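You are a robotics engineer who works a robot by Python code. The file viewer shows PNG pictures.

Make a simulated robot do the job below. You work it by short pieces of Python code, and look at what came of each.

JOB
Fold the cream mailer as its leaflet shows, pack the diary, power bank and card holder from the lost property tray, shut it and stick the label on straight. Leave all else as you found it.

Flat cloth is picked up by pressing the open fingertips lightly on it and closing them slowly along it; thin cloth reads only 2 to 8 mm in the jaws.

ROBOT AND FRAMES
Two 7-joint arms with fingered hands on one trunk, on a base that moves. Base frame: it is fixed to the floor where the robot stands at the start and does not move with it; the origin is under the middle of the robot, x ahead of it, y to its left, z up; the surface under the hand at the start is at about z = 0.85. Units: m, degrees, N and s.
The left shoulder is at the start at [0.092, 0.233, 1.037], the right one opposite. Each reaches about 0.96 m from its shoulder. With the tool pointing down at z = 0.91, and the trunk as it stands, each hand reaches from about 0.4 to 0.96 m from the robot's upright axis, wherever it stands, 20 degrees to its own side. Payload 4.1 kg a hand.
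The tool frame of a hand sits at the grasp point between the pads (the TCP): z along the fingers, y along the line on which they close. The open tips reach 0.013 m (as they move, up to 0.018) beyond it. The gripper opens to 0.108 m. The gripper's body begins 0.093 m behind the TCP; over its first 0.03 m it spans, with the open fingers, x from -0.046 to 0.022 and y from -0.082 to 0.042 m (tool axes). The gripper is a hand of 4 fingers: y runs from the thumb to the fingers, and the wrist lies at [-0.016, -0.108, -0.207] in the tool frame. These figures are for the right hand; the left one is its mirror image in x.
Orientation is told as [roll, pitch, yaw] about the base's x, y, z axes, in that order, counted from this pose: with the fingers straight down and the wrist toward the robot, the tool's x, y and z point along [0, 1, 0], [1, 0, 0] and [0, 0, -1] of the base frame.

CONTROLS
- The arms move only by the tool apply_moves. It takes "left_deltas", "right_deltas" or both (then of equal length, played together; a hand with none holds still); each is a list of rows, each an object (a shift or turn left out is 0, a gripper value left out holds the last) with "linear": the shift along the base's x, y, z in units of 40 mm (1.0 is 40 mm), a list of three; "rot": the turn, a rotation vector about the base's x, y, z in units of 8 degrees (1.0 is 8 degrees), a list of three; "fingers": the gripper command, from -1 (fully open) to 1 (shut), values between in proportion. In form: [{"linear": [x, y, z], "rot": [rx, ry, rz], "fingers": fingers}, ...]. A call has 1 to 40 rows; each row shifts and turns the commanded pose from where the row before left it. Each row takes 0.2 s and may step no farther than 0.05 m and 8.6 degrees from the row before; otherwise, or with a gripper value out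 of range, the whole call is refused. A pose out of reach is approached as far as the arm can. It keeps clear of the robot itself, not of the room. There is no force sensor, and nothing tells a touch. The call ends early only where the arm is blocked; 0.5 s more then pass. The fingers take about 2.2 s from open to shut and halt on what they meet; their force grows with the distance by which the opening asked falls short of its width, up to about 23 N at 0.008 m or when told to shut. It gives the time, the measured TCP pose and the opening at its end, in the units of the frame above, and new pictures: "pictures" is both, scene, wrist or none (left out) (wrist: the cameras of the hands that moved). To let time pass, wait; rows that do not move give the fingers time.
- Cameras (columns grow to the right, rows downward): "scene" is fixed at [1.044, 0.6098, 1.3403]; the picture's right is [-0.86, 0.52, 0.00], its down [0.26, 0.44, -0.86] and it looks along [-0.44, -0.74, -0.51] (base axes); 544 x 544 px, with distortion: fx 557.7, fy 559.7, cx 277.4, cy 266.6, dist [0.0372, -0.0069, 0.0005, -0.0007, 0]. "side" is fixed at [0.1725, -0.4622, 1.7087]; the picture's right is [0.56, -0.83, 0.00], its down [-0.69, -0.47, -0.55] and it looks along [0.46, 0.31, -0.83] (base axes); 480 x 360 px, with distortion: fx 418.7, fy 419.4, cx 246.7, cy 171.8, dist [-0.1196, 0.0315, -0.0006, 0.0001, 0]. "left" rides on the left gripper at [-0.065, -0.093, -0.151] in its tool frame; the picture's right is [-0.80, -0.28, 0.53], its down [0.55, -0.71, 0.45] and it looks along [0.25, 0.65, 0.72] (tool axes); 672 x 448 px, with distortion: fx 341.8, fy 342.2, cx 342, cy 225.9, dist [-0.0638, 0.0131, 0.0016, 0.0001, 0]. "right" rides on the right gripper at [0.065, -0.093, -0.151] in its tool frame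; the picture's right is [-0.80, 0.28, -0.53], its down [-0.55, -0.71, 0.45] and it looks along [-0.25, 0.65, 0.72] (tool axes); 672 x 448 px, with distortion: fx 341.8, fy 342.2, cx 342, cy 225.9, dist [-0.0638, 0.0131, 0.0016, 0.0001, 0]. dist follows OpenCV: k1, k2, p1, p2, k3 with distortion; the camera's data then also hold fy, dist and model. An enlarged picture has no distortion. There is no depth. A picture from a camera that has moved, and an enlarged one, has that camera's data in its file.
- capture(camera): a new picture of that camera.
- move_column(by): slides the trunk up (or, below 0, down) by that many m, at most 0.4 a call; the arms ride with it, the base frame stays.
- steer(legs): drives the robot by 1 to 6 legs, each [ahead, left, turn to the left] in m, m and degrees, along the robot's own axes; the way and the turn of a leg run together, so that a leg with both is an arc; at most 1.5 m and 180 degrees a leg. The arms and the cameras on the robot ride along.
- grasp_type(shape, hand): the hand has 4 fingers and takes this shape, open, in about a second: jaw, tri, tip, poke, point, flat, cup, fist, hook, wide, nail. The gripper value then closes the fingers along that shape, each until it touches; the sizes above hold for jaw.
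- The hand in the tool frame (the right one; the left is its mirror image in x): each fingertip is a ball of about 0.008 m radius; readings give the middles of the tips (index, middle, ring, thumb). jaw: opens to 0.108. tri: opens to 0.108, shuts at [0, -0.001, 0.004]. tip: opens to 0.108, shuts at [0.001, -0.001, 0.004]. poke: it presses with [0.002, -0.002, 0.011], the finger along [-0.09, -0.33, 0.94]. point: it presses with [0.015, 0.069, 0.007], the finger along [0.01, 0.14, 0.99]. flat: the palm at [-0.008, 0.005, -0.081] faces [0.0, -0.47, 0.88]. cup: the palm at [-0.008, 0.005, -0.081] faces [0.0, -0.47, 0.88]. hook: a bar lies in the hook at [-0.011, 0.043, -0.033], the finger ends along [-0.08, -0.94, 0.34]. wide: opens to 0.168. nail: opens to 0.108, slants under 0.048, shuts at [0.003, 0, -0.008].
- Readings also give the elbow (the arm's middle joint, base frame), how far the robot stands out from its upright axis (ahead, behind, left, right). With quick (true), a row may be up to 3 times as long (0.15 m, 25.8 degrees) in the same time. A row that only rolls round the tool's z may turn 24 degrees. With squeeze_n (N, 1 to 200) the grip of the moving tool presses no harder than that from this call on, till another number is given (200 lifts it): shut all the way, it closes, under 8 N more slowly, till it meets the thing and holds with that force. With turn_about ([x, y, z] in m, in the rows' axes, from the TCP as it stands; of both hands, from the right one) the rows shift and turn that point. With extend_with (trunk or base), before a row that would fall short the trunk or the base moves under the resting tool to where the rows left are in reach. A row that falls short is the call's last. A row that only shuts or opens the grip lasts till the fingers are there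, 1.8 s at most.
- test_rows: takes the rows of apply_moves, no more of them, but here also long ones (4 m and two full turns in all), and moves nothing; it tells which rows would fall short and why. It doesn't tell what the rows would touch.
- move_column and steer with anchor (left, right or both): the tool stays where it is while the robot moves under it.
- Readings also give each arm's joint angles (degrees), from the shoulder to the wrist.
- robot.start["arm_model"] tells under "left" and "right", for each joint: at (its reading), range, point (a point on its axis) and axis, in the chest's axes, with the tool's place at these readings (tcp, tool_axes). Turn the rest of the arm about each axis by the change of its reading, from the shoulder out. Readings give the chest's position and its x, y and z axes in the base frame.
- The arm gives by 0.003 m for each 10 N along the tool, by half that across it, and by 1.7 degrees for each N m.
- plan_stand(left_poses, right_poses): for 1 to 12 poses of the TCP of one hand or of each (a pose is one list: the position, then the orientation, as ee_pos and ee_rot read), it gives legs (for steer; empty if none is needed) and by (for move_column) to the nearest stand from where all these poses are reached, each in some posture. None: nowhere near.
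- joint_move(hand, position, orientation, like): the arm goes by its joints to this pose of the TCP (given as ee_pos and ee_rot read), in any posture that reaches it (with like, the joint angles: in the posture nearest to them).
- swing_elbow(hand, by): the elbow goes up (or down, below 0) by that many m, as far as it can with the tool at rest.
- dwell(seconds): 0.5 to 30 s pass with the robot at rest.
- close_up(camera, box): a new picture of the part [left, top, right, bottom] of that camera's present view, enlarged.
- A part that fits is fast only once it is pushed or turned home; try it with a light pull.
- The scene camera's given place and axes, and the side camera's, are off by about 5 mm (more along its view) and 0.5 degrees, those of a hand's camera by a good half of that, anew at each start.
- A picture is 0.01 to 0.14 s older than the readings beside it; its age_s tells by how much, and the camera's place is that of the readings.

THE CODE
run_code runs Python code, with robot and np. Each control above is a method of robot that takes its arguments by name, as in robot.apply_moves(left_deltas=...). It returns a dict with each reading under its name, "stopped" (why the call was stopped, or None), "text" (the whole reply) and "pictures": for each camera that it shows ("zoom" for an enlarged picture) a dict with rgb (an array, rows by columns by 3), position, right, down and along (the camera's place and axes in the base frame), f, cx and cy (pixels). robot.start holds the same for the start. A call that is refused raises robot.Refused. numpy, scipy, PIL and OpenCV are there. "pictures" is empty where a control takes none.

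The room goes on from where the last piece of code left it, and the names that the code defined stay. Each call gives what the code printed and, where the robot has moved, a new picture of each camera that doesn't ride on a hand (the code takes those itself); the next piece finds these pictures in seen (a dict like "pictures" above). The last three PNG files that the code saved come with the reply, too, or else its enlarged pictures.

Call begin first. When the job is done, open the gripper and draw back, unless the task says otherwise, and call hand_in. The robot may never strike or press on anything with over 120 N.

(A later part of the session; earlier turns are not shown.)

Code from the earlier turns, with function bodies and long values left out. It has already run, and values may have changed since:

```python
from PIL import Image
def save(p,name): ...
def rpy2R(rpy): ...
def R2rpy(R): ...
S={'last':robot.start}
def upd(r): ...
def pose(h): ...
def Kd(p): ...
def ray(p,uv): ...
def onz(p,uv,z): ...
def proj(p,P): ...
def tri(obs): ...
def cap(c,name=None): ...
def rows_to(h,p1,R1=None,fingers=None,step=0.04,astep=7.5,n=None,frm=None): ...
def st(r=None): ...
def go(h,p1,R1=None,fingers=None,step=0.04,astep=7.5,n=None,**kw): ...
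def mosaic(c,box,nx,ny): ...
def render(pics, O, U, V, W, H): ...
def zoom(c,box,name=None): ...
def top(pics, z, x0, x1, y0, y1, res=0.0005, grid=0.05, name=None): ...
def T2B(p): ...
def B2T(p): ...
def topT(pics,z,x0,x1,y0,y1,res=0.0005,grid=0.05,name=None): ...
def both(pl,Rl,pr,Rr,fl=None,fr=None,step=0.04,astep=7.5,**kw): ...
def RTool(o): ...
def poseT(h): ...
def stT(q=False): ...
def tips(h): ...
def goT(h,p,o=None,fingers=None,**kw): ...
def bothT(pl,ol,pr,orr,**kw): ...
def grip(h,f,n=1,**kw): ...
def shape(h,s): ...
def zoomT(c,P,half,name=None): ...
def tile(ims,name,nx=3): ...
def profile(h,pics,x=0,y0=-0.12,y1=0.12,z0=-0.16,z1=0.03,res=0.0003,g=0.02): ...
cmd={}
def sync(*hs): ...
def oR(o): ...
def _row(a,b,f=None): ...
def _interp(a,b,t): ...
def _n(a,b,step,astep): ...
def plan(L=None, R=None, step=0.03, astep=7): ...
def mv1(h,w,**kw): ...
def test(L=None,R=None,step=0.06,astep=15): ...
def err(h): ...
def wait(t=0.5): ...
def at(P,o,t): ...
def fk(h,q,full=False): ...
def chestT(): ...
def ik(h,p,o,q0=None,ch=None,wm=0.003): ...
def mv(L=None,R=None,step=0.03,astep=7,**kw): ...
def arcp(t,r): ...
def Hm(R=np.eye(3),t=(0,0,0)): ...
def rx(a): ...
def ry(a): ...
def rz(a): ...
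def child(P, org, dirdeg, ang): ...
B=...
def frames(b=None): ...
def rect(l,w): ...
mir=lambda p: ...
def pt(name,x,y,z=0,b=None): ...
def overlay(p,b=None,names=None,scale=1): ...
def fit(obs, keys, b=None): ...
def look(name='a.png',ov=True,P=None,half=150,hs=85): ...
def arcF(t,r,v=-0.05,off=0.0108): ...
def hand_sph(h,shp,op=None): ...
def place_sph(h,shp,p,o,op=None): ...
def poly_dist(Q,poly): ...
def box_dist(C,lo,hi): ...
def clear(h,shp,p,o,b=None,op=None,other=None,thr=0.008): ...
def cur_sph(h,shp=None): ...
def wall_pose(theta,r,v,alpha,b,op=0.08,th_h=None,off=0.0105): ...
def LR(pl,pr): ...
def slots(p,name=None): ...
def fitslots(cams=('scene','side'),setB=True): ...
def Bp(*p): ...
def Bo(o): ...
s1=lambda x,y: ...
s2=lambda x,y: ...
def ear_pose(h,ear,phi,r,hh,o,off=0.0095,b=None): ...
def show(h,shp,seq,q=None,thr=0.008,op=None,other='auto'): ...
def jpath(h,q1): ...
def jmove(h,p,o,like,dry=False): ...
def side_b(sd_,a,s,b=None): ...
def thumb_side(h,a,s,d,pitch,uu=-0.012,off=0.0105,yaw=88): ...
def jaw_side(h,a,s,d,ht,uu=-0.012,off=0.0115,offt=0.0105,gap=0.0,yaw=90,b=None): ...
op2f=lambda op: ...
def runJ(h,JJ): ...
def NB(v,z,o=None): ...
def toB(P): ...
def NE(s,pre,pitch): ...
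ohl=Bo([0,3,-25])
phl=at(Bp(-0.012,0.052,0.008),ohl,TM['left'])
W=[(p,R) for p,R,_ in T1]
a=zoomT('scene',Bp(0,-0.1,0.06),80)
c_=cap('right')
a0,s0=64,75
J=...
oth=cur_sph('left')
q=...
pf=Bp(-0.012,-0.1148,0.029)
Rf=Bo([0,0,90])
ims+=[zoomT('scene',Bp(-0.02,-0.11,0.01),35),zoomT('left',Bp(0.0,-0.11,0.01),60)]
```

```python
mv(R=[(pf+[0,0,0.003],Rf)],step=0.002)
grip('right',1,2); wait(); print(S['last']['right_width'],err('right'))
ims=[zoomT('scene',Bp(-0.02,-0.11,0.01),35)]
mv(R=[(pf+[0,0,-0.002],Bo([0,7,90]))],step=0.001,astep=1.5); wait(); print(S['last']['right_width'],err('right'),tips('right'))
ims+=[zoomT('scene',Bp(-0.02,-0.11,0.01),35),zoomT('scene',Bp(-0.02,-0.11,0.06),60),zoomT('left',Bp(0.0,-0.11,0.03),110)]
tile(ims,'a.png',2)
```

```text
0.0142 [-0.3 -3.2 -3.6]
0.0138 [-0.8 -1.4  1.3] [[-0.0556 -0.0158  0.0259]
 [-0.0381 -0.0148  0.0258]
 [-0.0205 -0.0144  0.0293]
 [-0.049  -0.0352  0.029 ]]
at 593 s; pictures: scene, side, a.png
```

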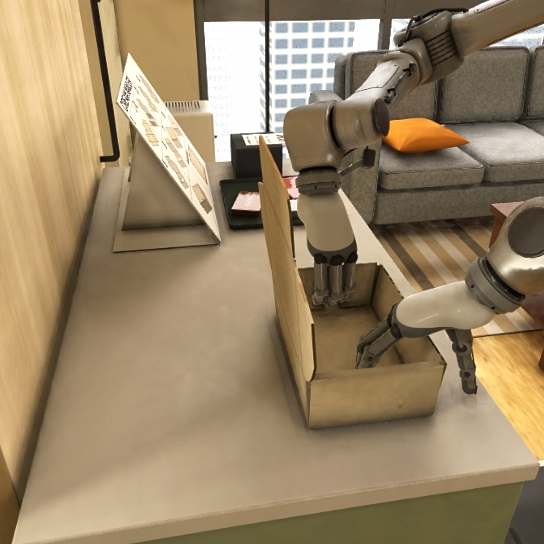

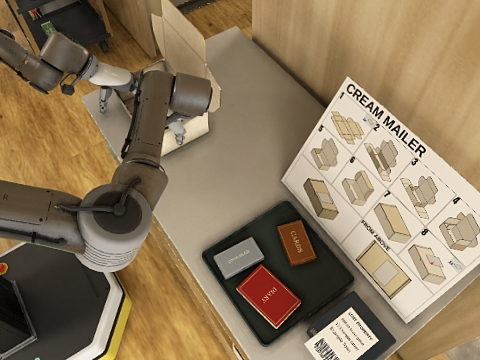

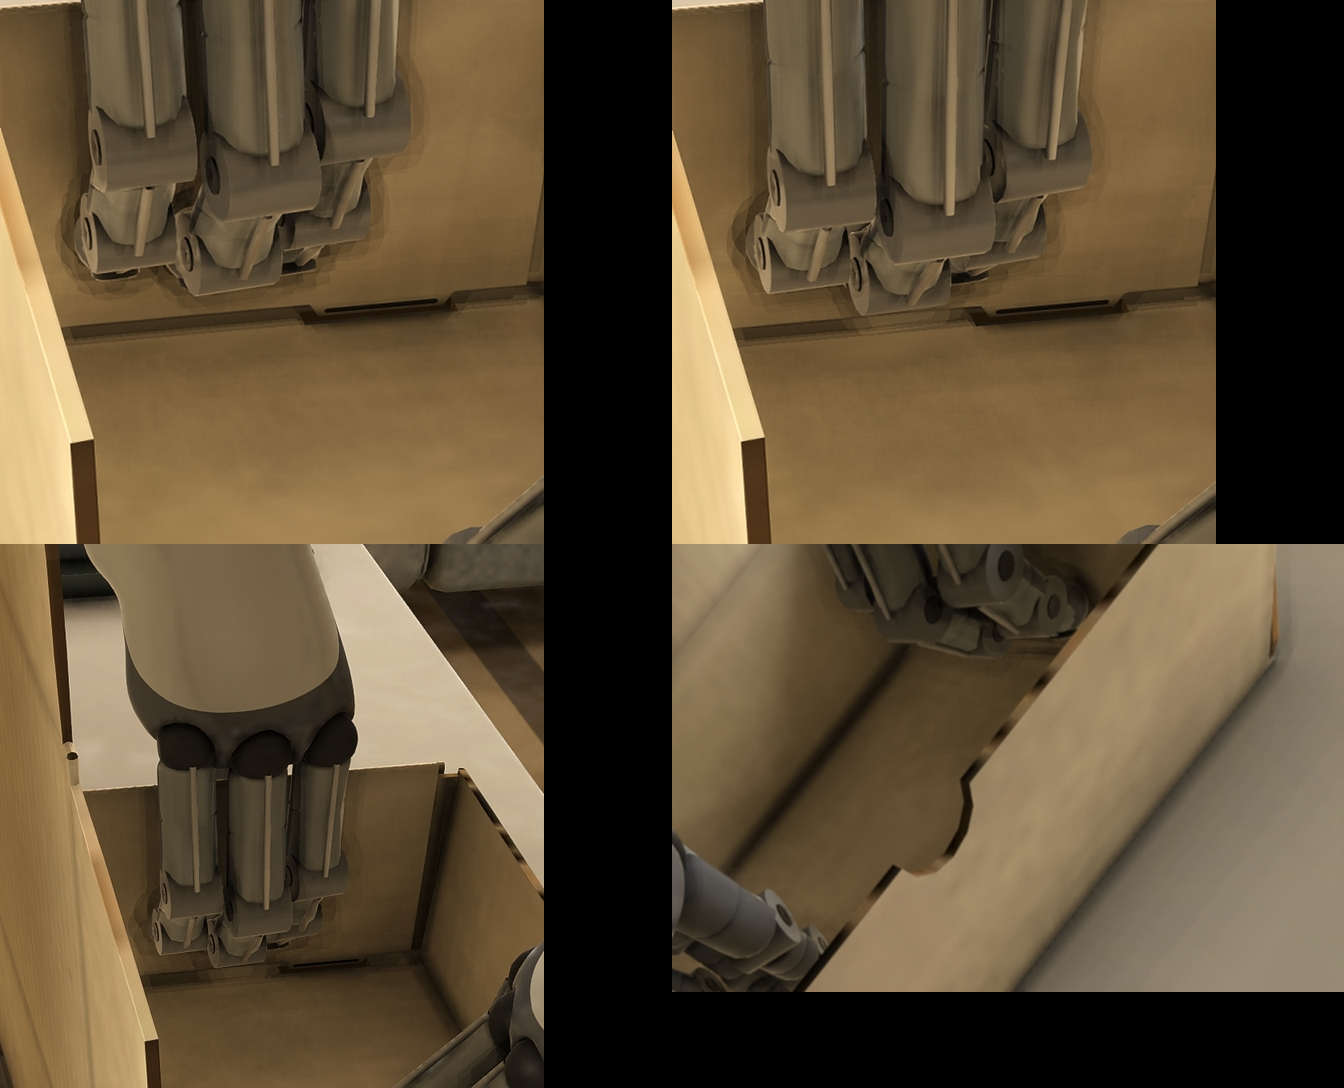

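```python
B.update(side_b('R',90,180))
mv(R=[(pf,Rf)],step=0.002,astep=2); grip('right',op2f(0.022),1)
pf2=Bp(0.008,-0.1148,0.029); mv(R=[(pf2,Rf)],step=0.004)
grip('right',1,2,squeeze_n=6); wait(); print(S['last']['right_width'],err('right'))
mv(L=[(phl+[0,0,0.02],ohl),(phl+[-0.01,0,0.13],ohl)],step=0.01); shape('left','point'); tl=np.array(S['last']['left_fingertips'][0]); print(tl)
ol=Bo([0,0,-25])
def LP(u,v,z,o=None): 
    o=ol if o is None else o; return (at(Bp(u,v,z),o,tl),o)
print(clear('left','point',*LP(-0.056,-0.112,0.083),other=cur_sph('right'),thr=0.03))
test(L=[LP(-0.056,-0.112,0.13),LP(-0.056,-0.112,0.08)])
zoomT('scene',Bp(-0.02,-0.11,0.04),50,'a.png');
```

```text
0.0111 [-3.3  0.3 -3.4]
[-0.0144  0.0725 -0.0023]
{'R2:iT': -3, 'R3:iT': -2, 'R1:iT': 1, 'efr:iT': 2, 'R2:i2': 2, 'R3:i2': 2, 'R1:i2': 5, 'efr:i2': 6, 'F:iT': 15, 'F:i2': 17, 'R2:i1': 22, 'R3:i1': 22, 'R1:i1': 24, 'efr:i1': 26, 'F:tT': 28, 'F:i1': 29, 'F:t2': 30}
4 rows: every row is in reach
left fingertips at the last pose, as now bent (base frame): [[0.567, 0.064, 0.93], [0.53, 0.139, 0.987], [0.539, 0.152, 0.99], [0.545, 0.092, 0.957]]
at 604 s; pictures: scene, side, a.png
```

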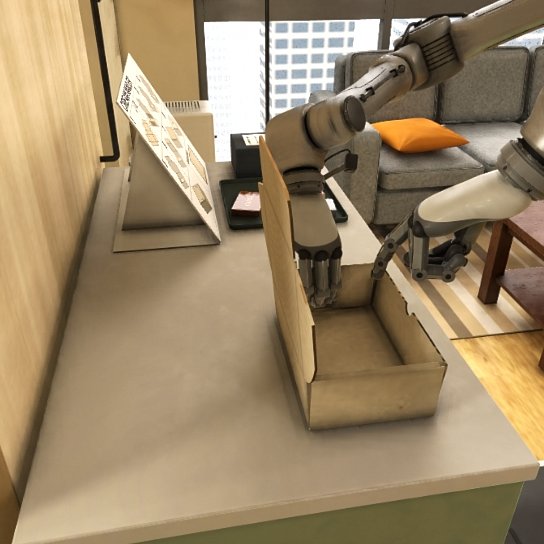

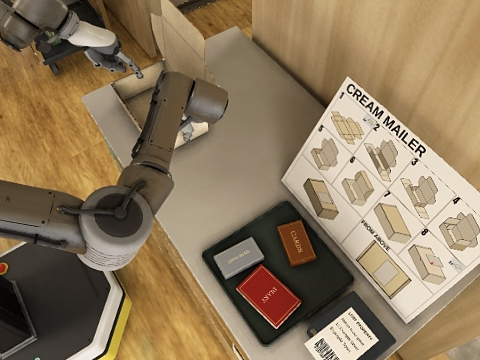

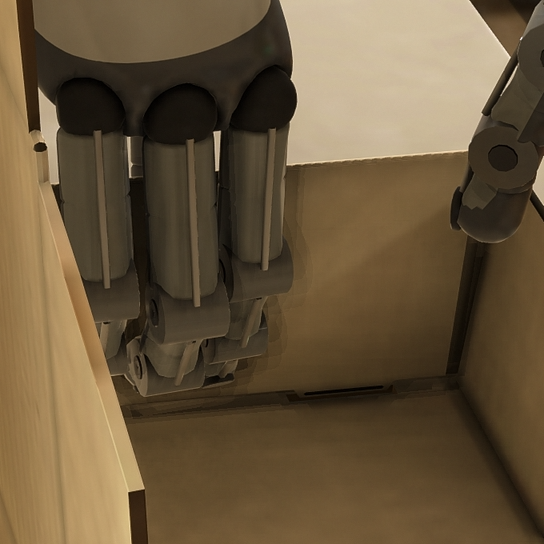

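```python
mv(L=[LP(-0.054,-0.112,0.13),LP(-0.054,-0.112,0.096)],step=0.015); wait(); print(tips('left')[0],tips('right'))
a=zoomT('scene',Bp(-0.05,-0.11,0.07),35); c_=zoomT('left',Bp(-0.05,-0.11,0.07),70); d_=zoomT('right',Bp(-0.06,-0.115,0.07),90)
tile([overlay(x,names=['R1','R2','R3','F']) for x in(a,c_,d_)],'a.png',3)
```

```text
[-0.0924 -0.0236  0.0933] [[-0.0361 -0.0152  0.0259]
 [-0.0185 -0.0142  0.0269]
 [ 0.0005 -0.0141  0.0309]
 [-0.0286 -0.0361  0.0279]]
at 608 s; pictures: scene, side
```

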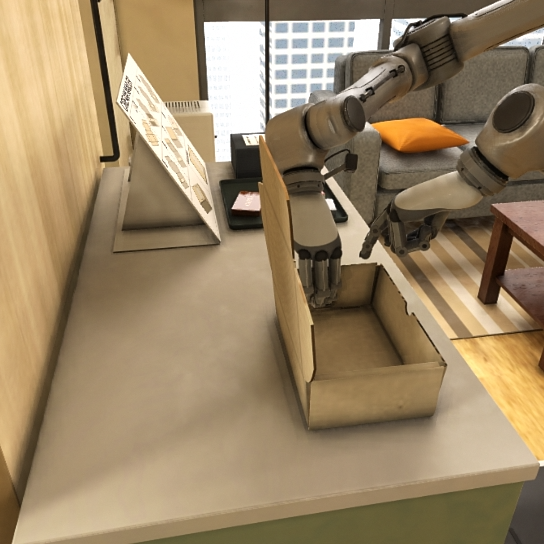

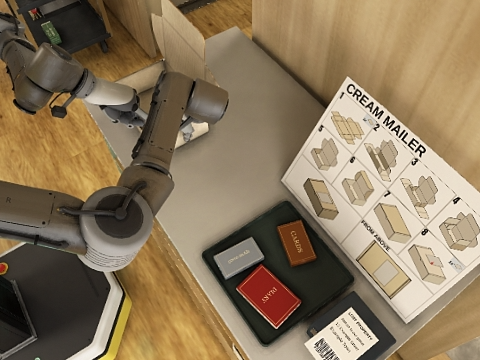

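```python
_tile=tile
def tile(ims,name,nx=2):
    _tile(ims,name,nx); im=Image.open(name)
    if max(im.size)>1900:
        k=1900/max(im.size); im.resize((int(im.size[0]*k),int(im.size[1]*k)),Image.LANCZOS).save(name)
tile([overlay(x,names=['R1','R2','R3','F']) for x in(a,c_,d_)],'a.png',2)
```

```text
at 608 s; pictures: a.png
```

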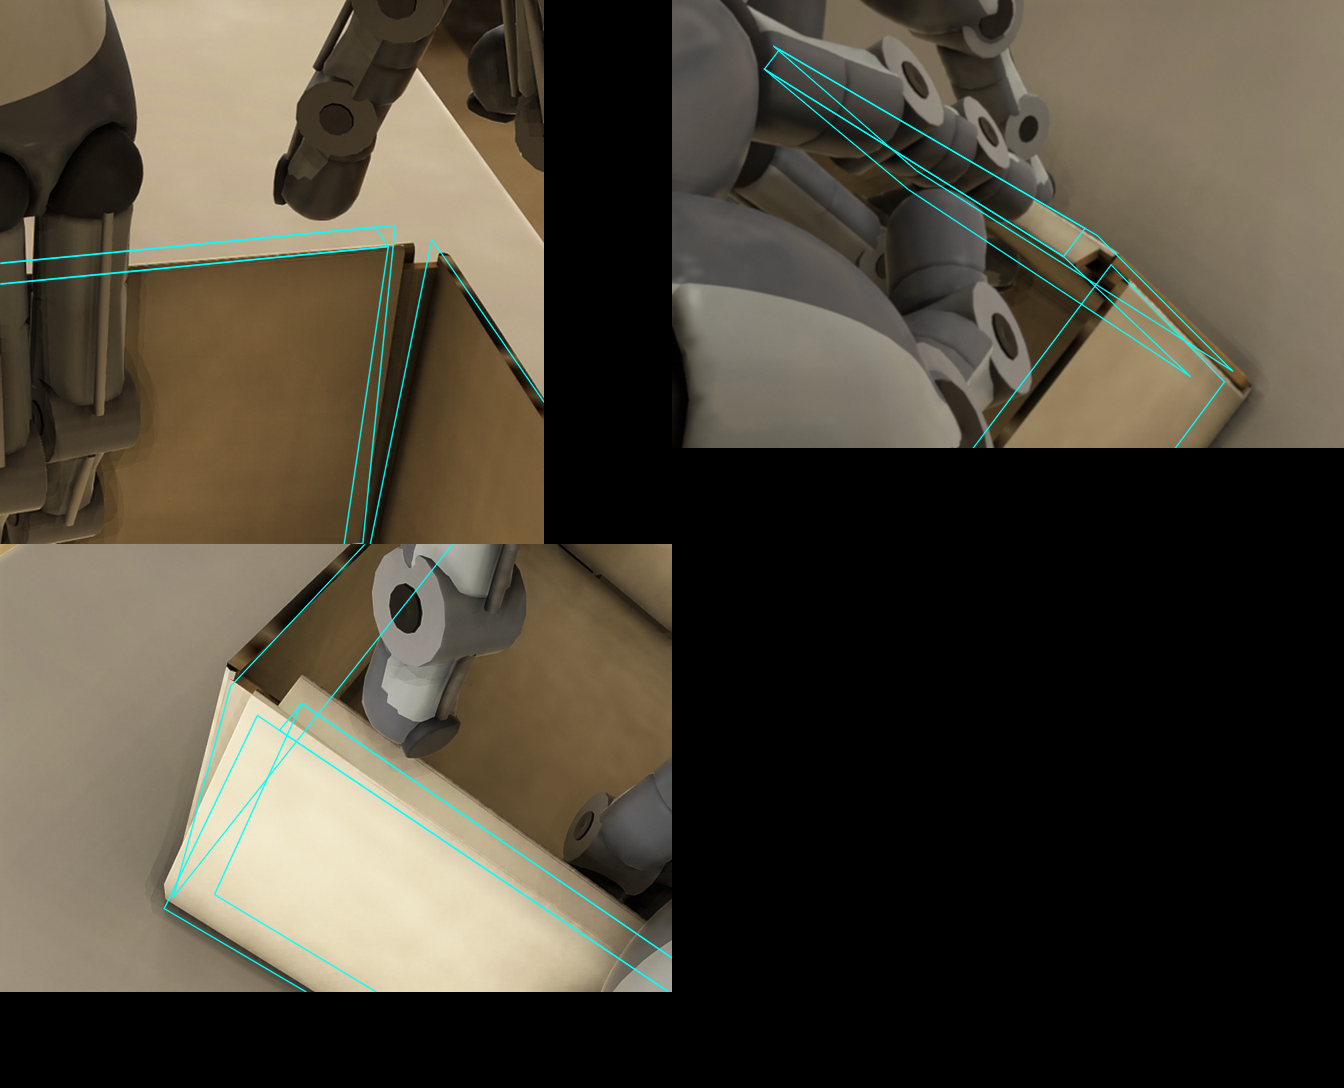

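```python
C1=tri([(a,(403,244)),(d_,(302,133))]);F1=tri([(a,(322,181)),(d_,(405,166))]);print(C1,F1,tips('left')[0])
dv=(C1[0]-F1[0]); print(dv)
```

```text
(array([0.5522, 0.074 , 0.9275]), [0.0003, 0.0003]) (array([0.5655, 0.0638, 0.94  ]), [0.0003, 0.0003]) [-0.0924 -0.0236  0.0933]
[-0.0134  0.0102 -0.0125]
at 608 s; pictures: none, as the robot has not moved
```

```python
ims=[]
for z in (0.090,0.086,0.082):
    mv(L=[LP(-0.052,-0.110,z)],step=0.002); wait(); print(z,err('left'),tips('left')[0],S['last']['right_width'],err('right'))
    ims.append(zoomT('scene',Bp(-0.035,-0.11,0.04),42))
tile(ims,'a.png',3)
```

```text
0.09 [ 1.2  0.5 -1.5] [-0.0894 -0.0212  0.0882] 0.0086 [-0.6 -0.5 -0.8]
0.086 [ 1.   0.1 -1.3] [-0.0899 -0.0217  0.0856] 0.0086 [-0.6 -0.5 -1.1]
0.082 [-0.3 -0.   2.8] [-0.0901 -0.0219  0.0848] 0.0086 [-0.7 -0.4 -1.1]
at 613 s; pictures: scene, side, a.png
```

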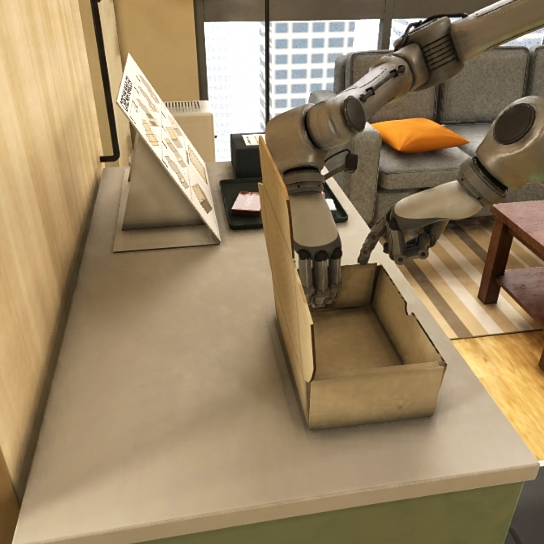

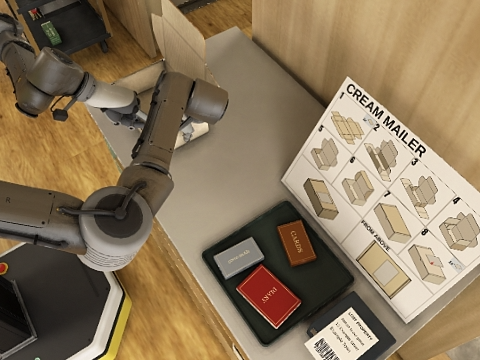

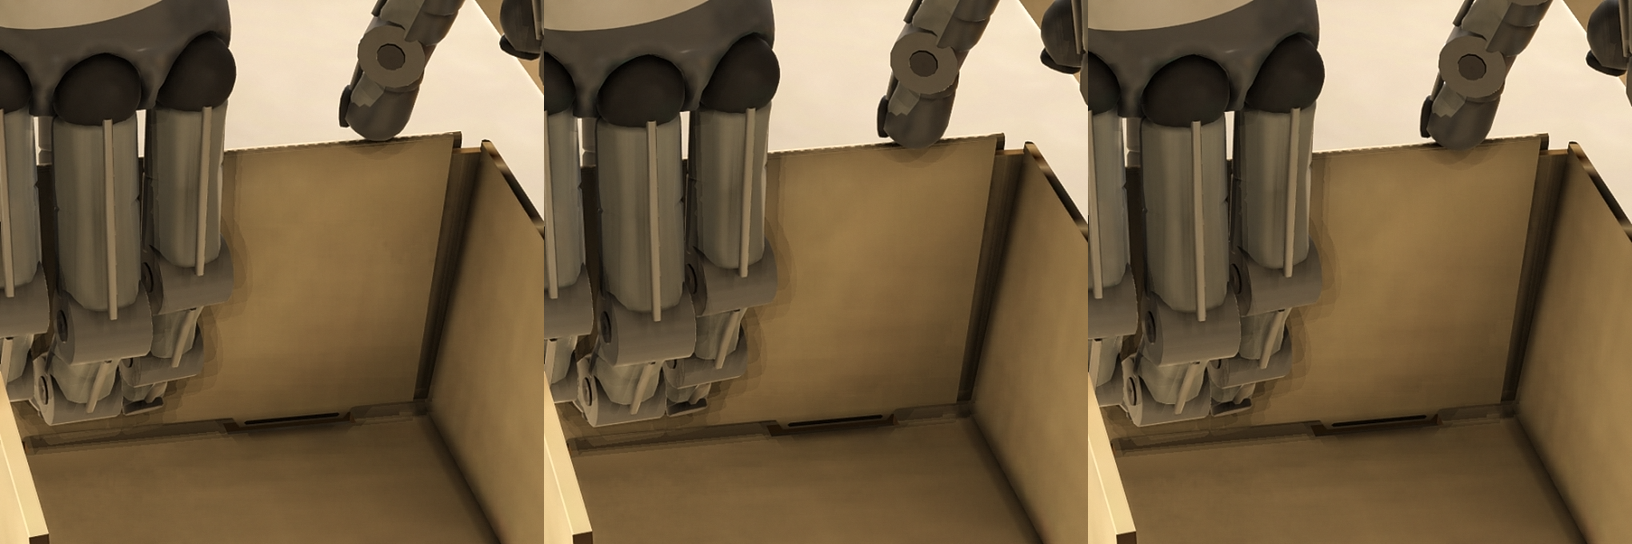

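```python
mv(L=[LP(-0.052,-0.110,0.0805)],step=0.002)
ims=[]
for op in (0.014,0.019,0.027):
    grip('right',op2f(op),1); wait(); print(op,S['last']['right_width'],err('left'),tips('left')[0])
    ims.append(zoomT('scene',Bp(-0.035,-0.11,0.04),42))
tile(ims,'a.png',3)
```

```text
0.014 0.0123 [ 0.5 -0.4  2.8] [-0.0899 -0.0226  0.0843]
0.019 0.017 [ 0.6 -0.6  2.9] [-0.0898 -0.0228  0.0844]
0.027 0.026 [ 0.8 -0.5  3.2] [-0.0908 -0.0215  0.0844]
at 618 s; pictures: scene, side, a.png
```

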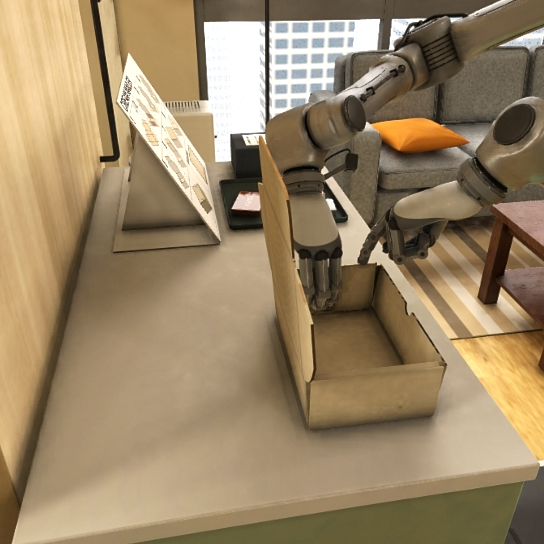

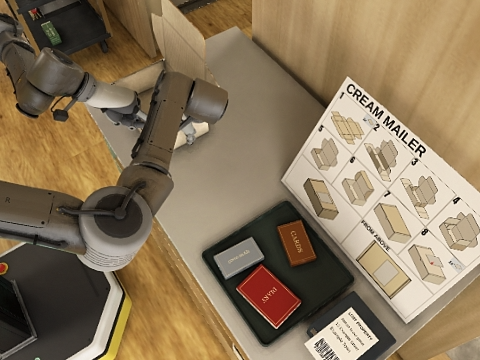

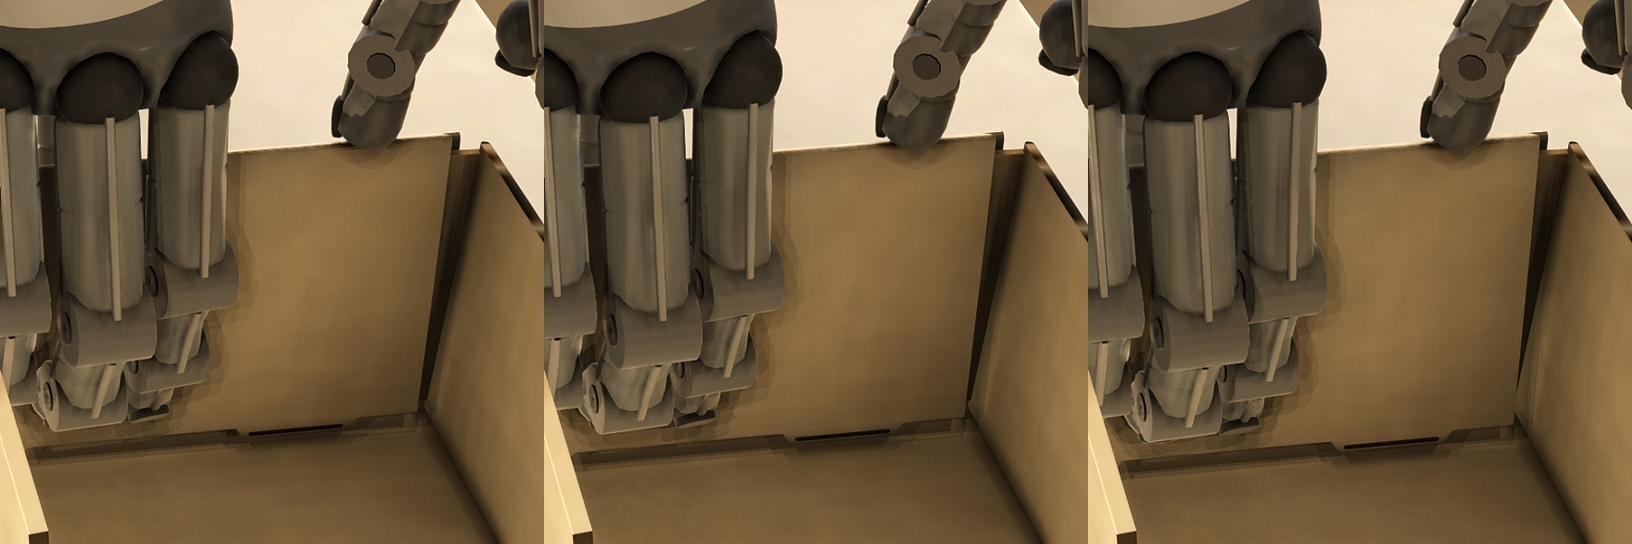

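```python
def zt(): return zoomT('scene',Bp(-0.04,-0.11,0.002),16)
ims=[zt()]
mv(L=[LP(-0.052,-0.110,0.088)],step=0.003)
grip('right',op2f(0.016),1,squeeze_n=200); wait(); print(S['last']['right_width'],err('right')); ims.append(zt())
grip('right',op2f(0.0115),1); wait(); print(S['last']['right_width'],err('right'),tips('right')); ims.append(zt())
tile(ims,'a.png',3)
```

```text
0.0125 [-2.2 -0.  -1.2]
0.012 [-2.1 -0.1 -1.4] [[-0.0387 -0.0134  0.0242]
 [-0.0199 -0.0138  0.0249]
 [-0.0015 -0.0143  0.0292]
 [-0.0287 -0.043   0.0265]]
at 623 s; pictures: scene, side, a.png
```

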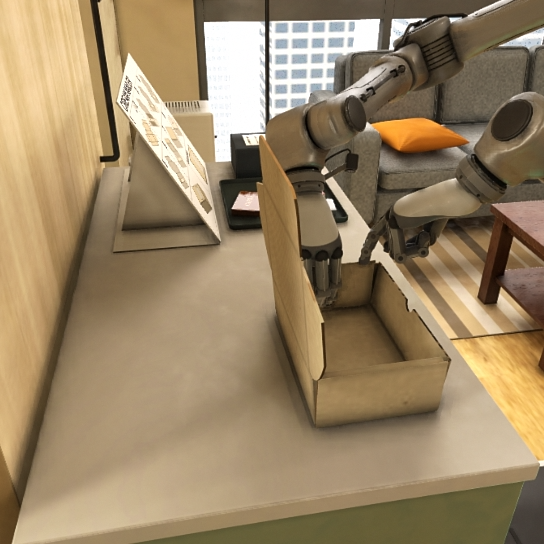

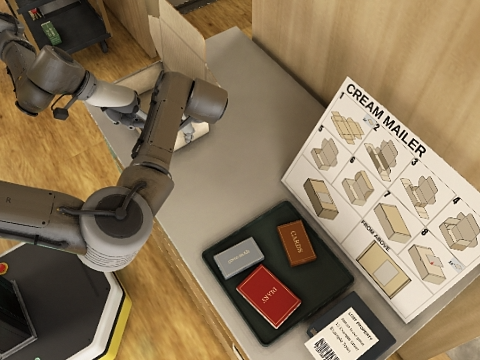

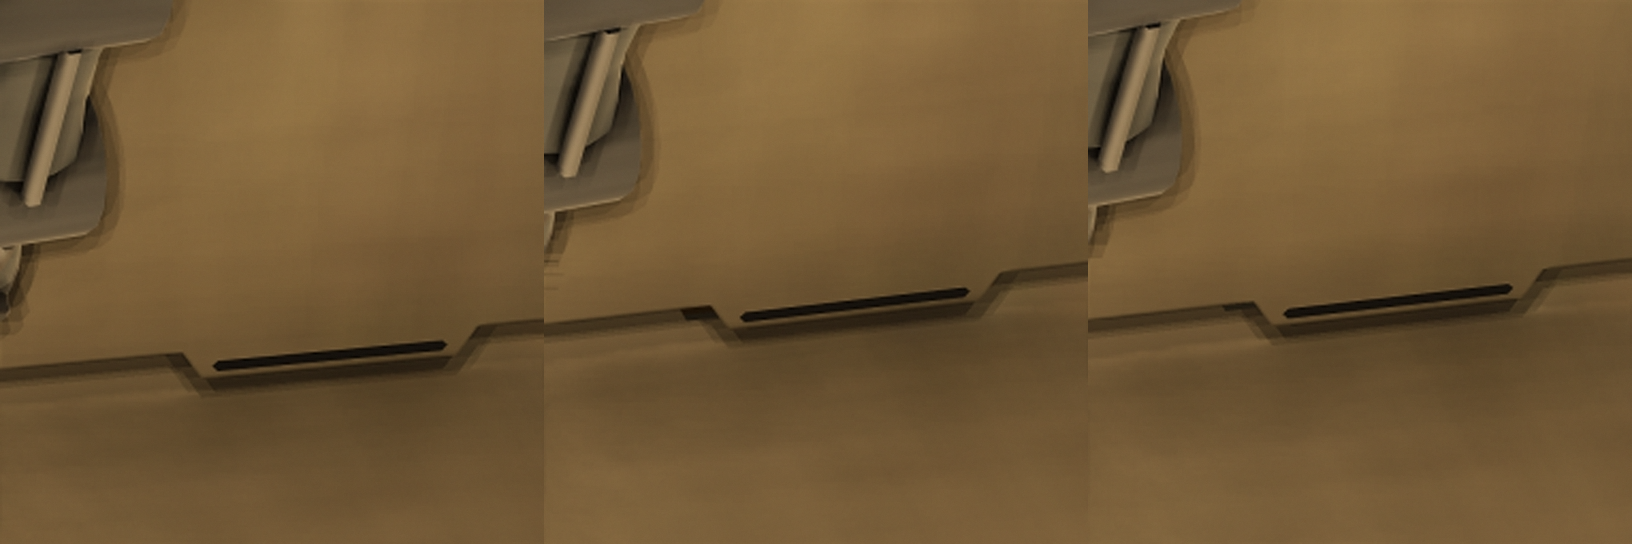

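```python
print(tri([(a,(412,244)),(d_,(256,146))]))
ims=[zoomT('left',Bp(-0.07,-0.113,0.065),37),zoomT('right',Bp(-0.07,-0.115,0.07),37),zoomT('side',Bp(0.07,-0.115,0.06),20),zoomT('scene',Bp(0,0.05,0.03),110)]
tile(ims,'a.png',2)
```

```text
(array([0.5463, 0.0705, 0.9241]), [0.0006, 0.0006])
at 623 s; pictures: a.png
```

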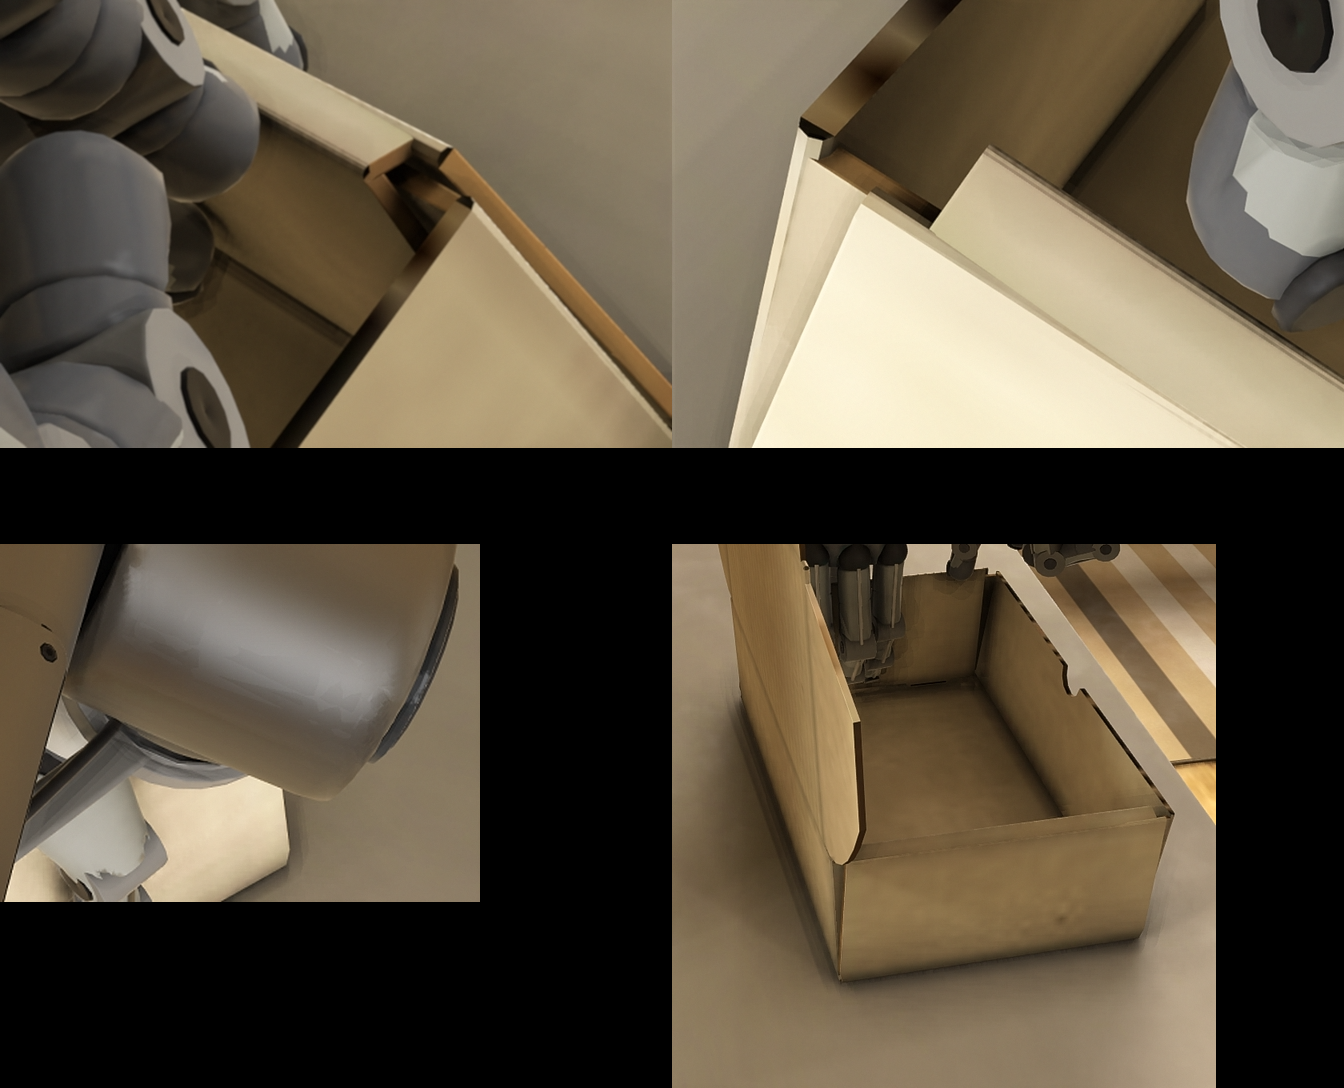

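```python
mv(L=[LP(-0.048,-0.113,0.094)],step=0.004); wait(); print(tips('left')[0])
a=zoomT('scene',Bp(-0.055,-0.115,0.075),22); c_=zoomT('left',Bp(-0.06,-0.113,0.075),45); d_=zoomT('right',Bp(-0.06,-0.115,0.08),60)
tile([a,c_,d_,zt()],'a.png',2)
```

```text
[-0.0895 -0.0218  0.0916]
at 624 s; pictures: scene, side, a.png
```

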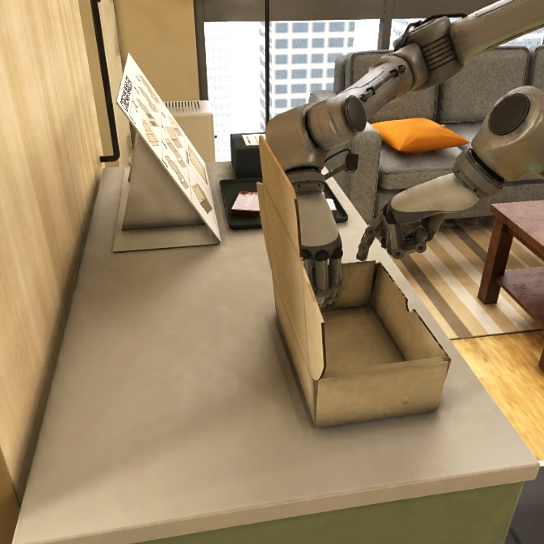

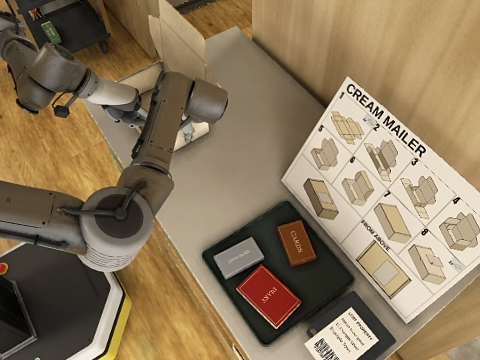

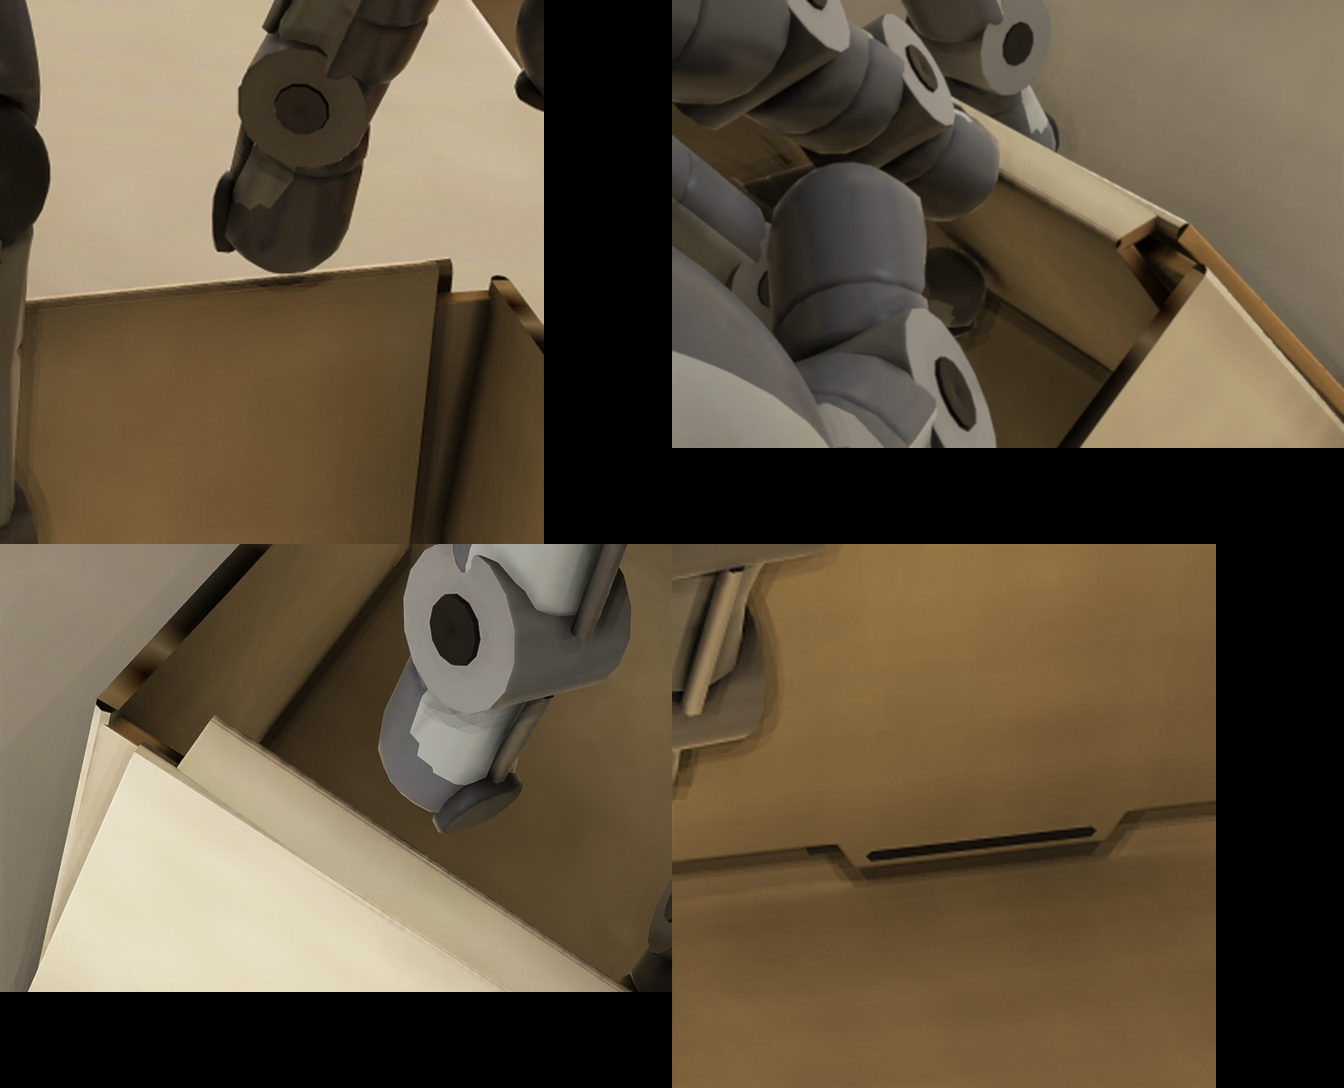

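```python
C1=tri([(a,(438,262)),(d_,(216,172)),(c_,(446,243))]);F1=tri([(a,(288,214)),(d_,(440,206)),(c_,(273,165))]);print(B2T(C1[0]),C1[1],B2T(F1[0]),F1[1],tips('left')[0])
grip('right',1,2,squeeze_n=8); wait(); print(S['last']['right_width'],err('right'),tips('right'))
a=zoomT('scene',Bp(-0.055,-0.115,0.075),22); c_=zoomT('left',Bp(-0.06,-0.113,0.075),45); d_=zoomT('right',Bp(-0.06,-0.115,0.08),60)
tile([a,c_,d_,zt()],'a.png',2)
```

```text
[-0.1099 -0.0302  0.0766] [0.0007, 0.0027, 0.0028] [-0.0885 -0.0258  0.0883] [0.0011, 0.0017, 0.0018] [-0.0895 -0.0218  0.0916]
0.0079 [-2.1 -0.2 -1.6] [[-0.0366 -0.0188  0.0257]
 [-0.0189 -0.018   0.0264]
 [-0.0014 -0.0199  0.0282]
 [-0.0292 -0.0399  0.0273]]
at 625 s; pictures: scene, side, a.png
```

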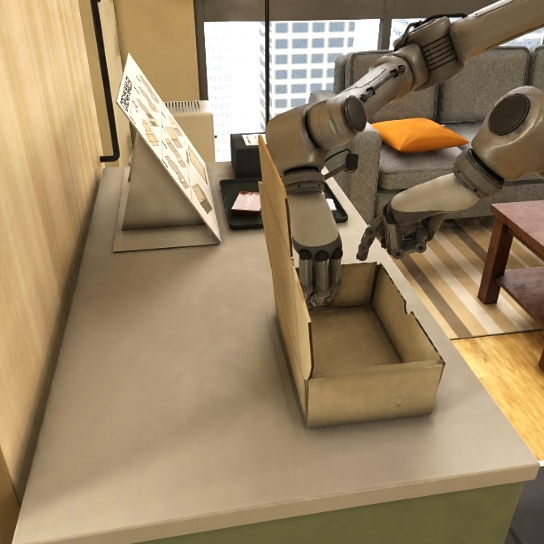

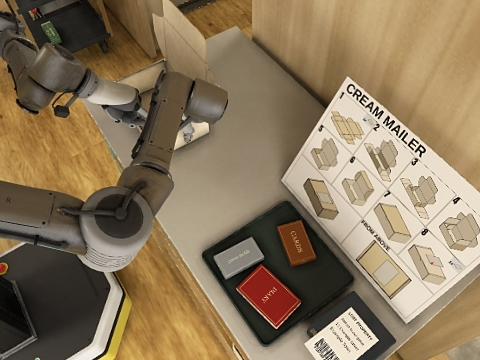

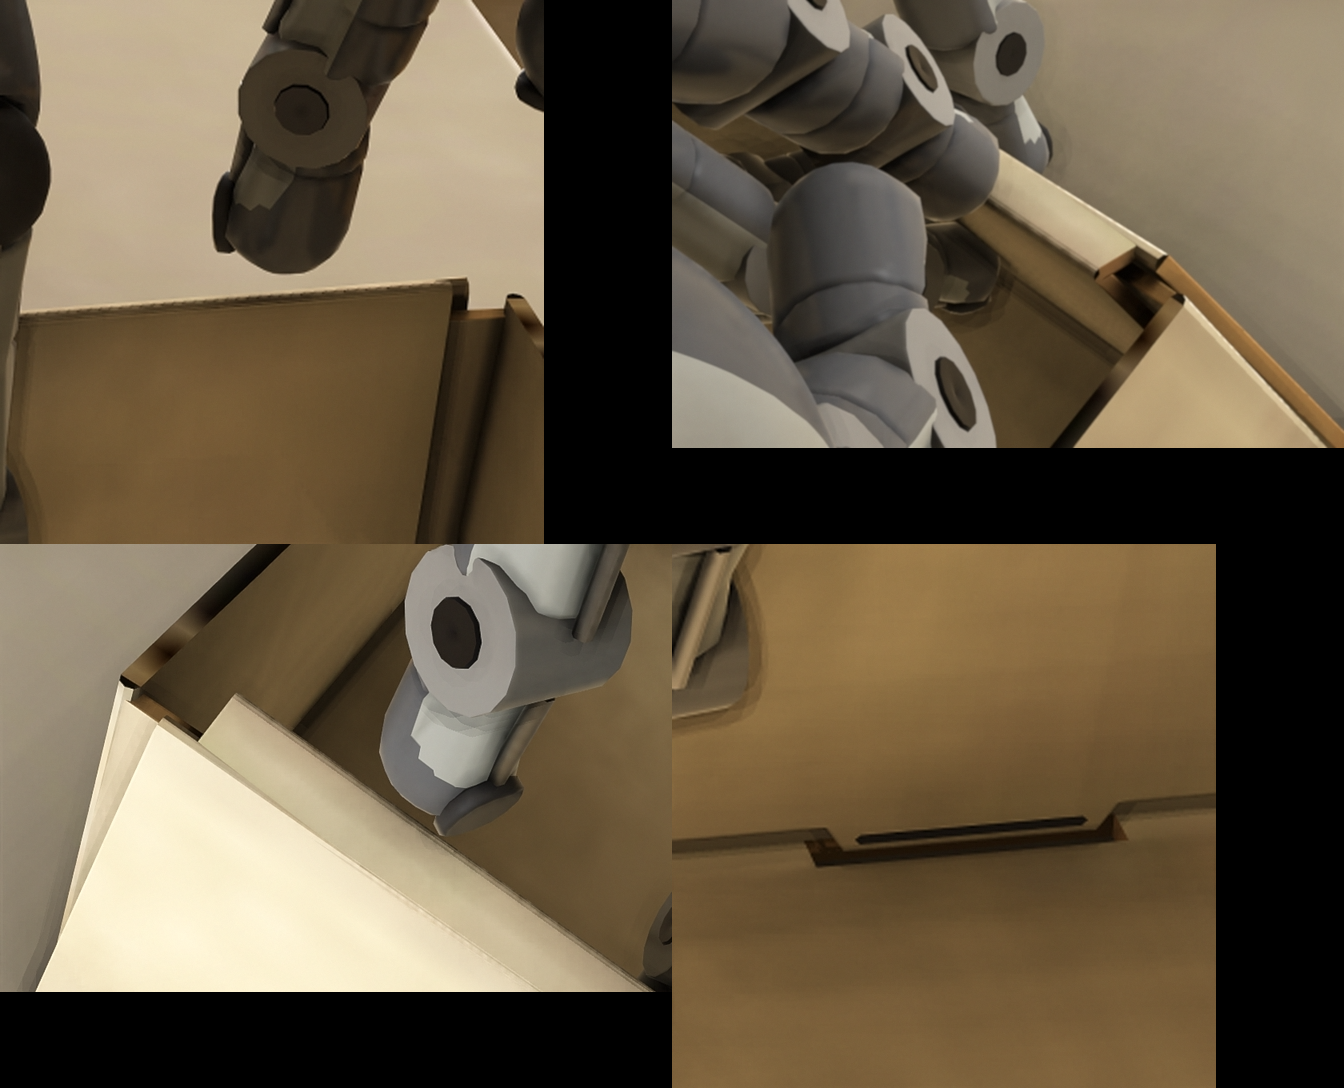

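```python
C1=B2T(tri([(a,(452,283)),(d_,(237,150)),(c_,(425,274))])[0]);F1=B2T(F1[0]);print(C1,F1)
dv=C1[1]-F1[1]; print(dv)
vv=-0.113+dv-0.0005
ims=[]
for z in (0.088,0.083,0.079,0.076):
    mv(L=[LP(-0.048,vv,z)],step=0.002); wait(); print(z,err('left'),tips('left')[0],S['last']['right_width'],err('right'))
    if z<0.088: ims+=[zoomT('scene',Bp(-0.055,-0.115,0.075),22),zt()]
tile(ims[0::2]+ims[1::2],'a.png',3)
```

```text
[-0.11   -0.0254  0.0763] [-0.0885 -0.0258  0.0883]
0.00041911427118186337
0.088 [-0.1  0.7 -1.8] [-0.0876 -0.0242  0.0846] 0.0079 [-2.1 -0.2 -1.6]
0.083 [ 0.5 -1.   0.3] [-0.0867 -0.0257  0.0848] 0.0076 [-2.3 -0.  -1.6]
0.079 [ 0.  -0.6  4.1] [-0.0867 -0.0251  0.0846] 0.0076 [-2.4  0.  -1.5]
0.076 [ 0.  -0.9  4.1] [-0.0861 -0.0264  0.0835] 0.0076 [-2.2 -0.1 -1.6]
at 632 s; pictures: scene, side, a.png
```

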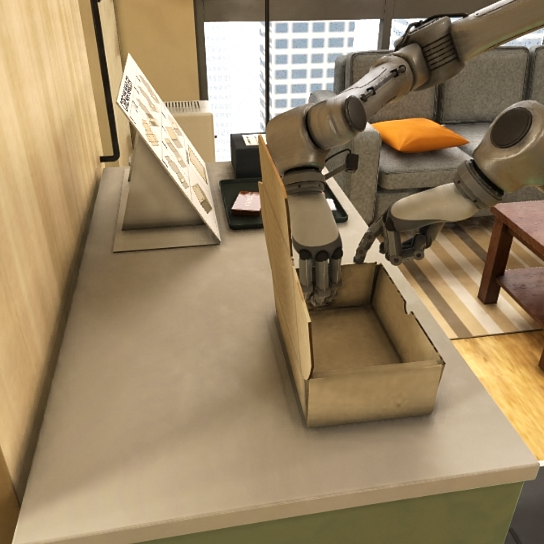

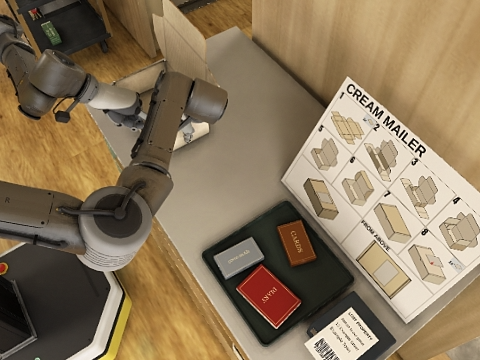

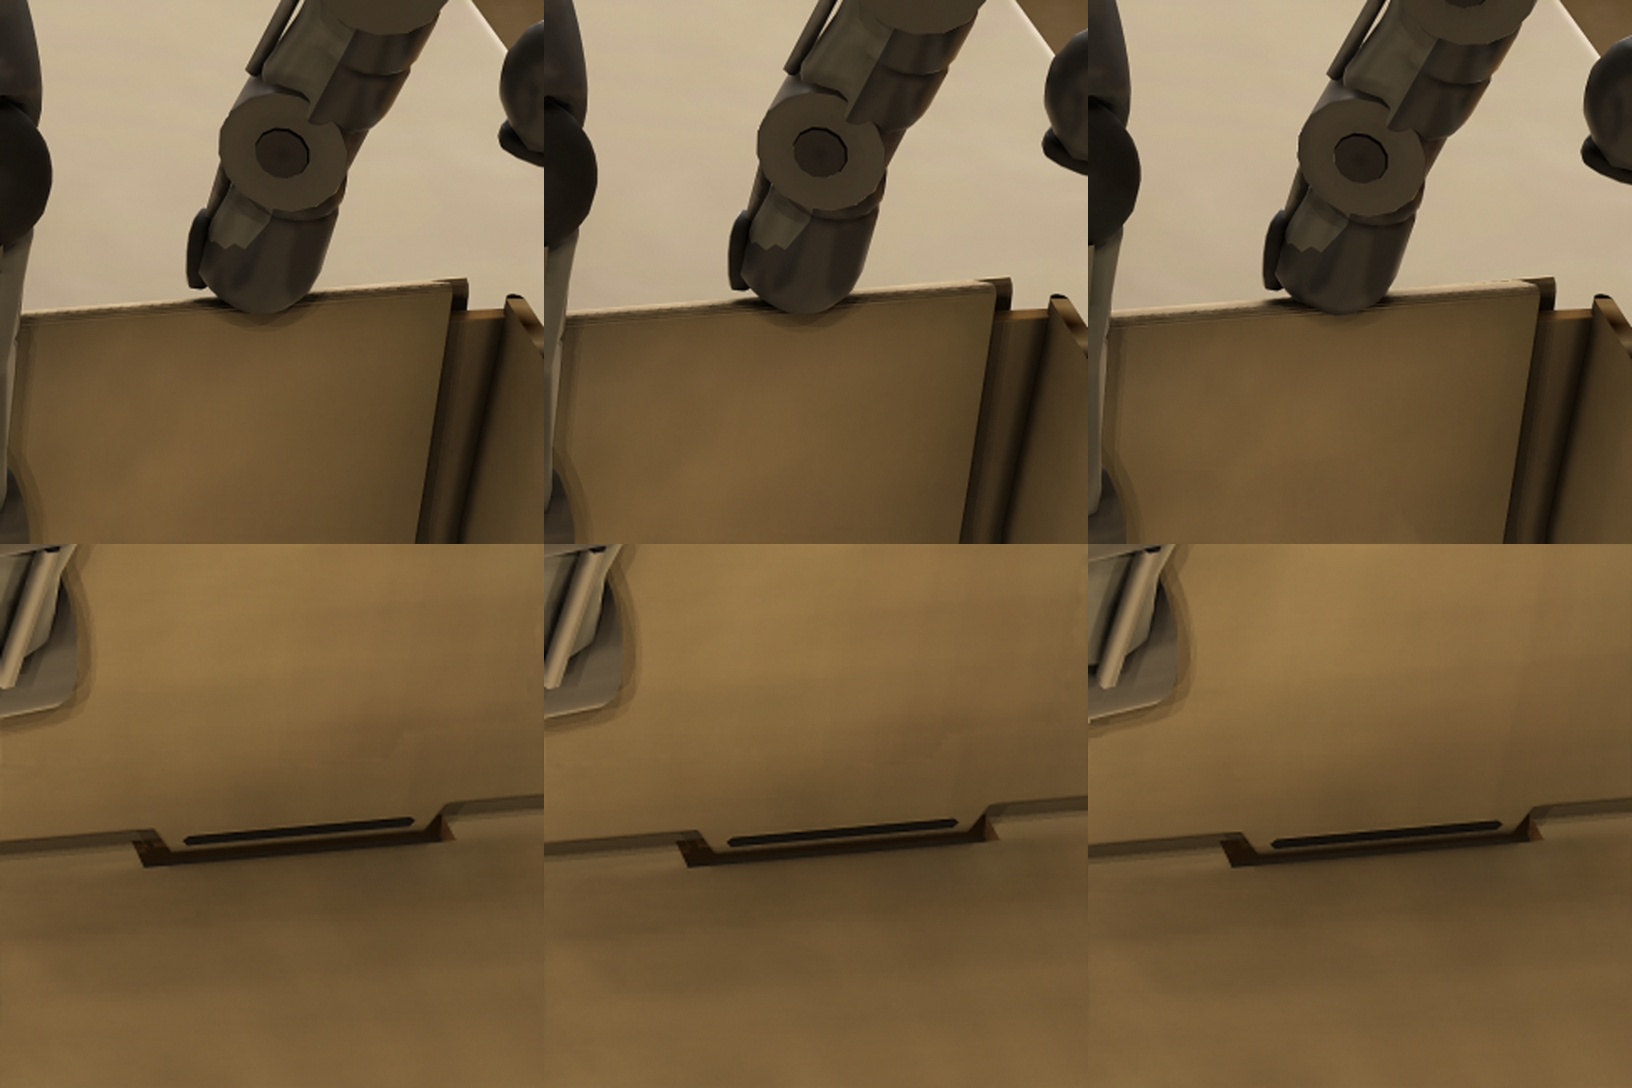

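```python
ims=[]
for sq in (3,1.5,1):
    grip('right',1,2,squeeze_n=sq); wait(1); print(sq,err('left'),tips('left')[0],S['last']['right_width'],err('right'))
    ims+=[zoomT('scene',Bp(-0.055,-0.115,0.075),22),zt()]
tile(ims[0::2]+ims[1::2],'a.png',3)
```

```text
3 [ 1.7 -1.7  3.1] [-0.0852 -0.0273  0.0803] 0.0077 [-2.4  0.1 -1.4]
1.5 [ 1.8 -1.6  3. ] [-0.085  -0.027   0.0802] 0.0087 [-2.5 -0.  -1.3]
1 [ 1.9 -1.6  3. ] [-0.0849 -0.0271  0.0802] 0.0083 [-2.5 -0.  -1.2]
at 637 s; pictures: scene, side, a.png
```

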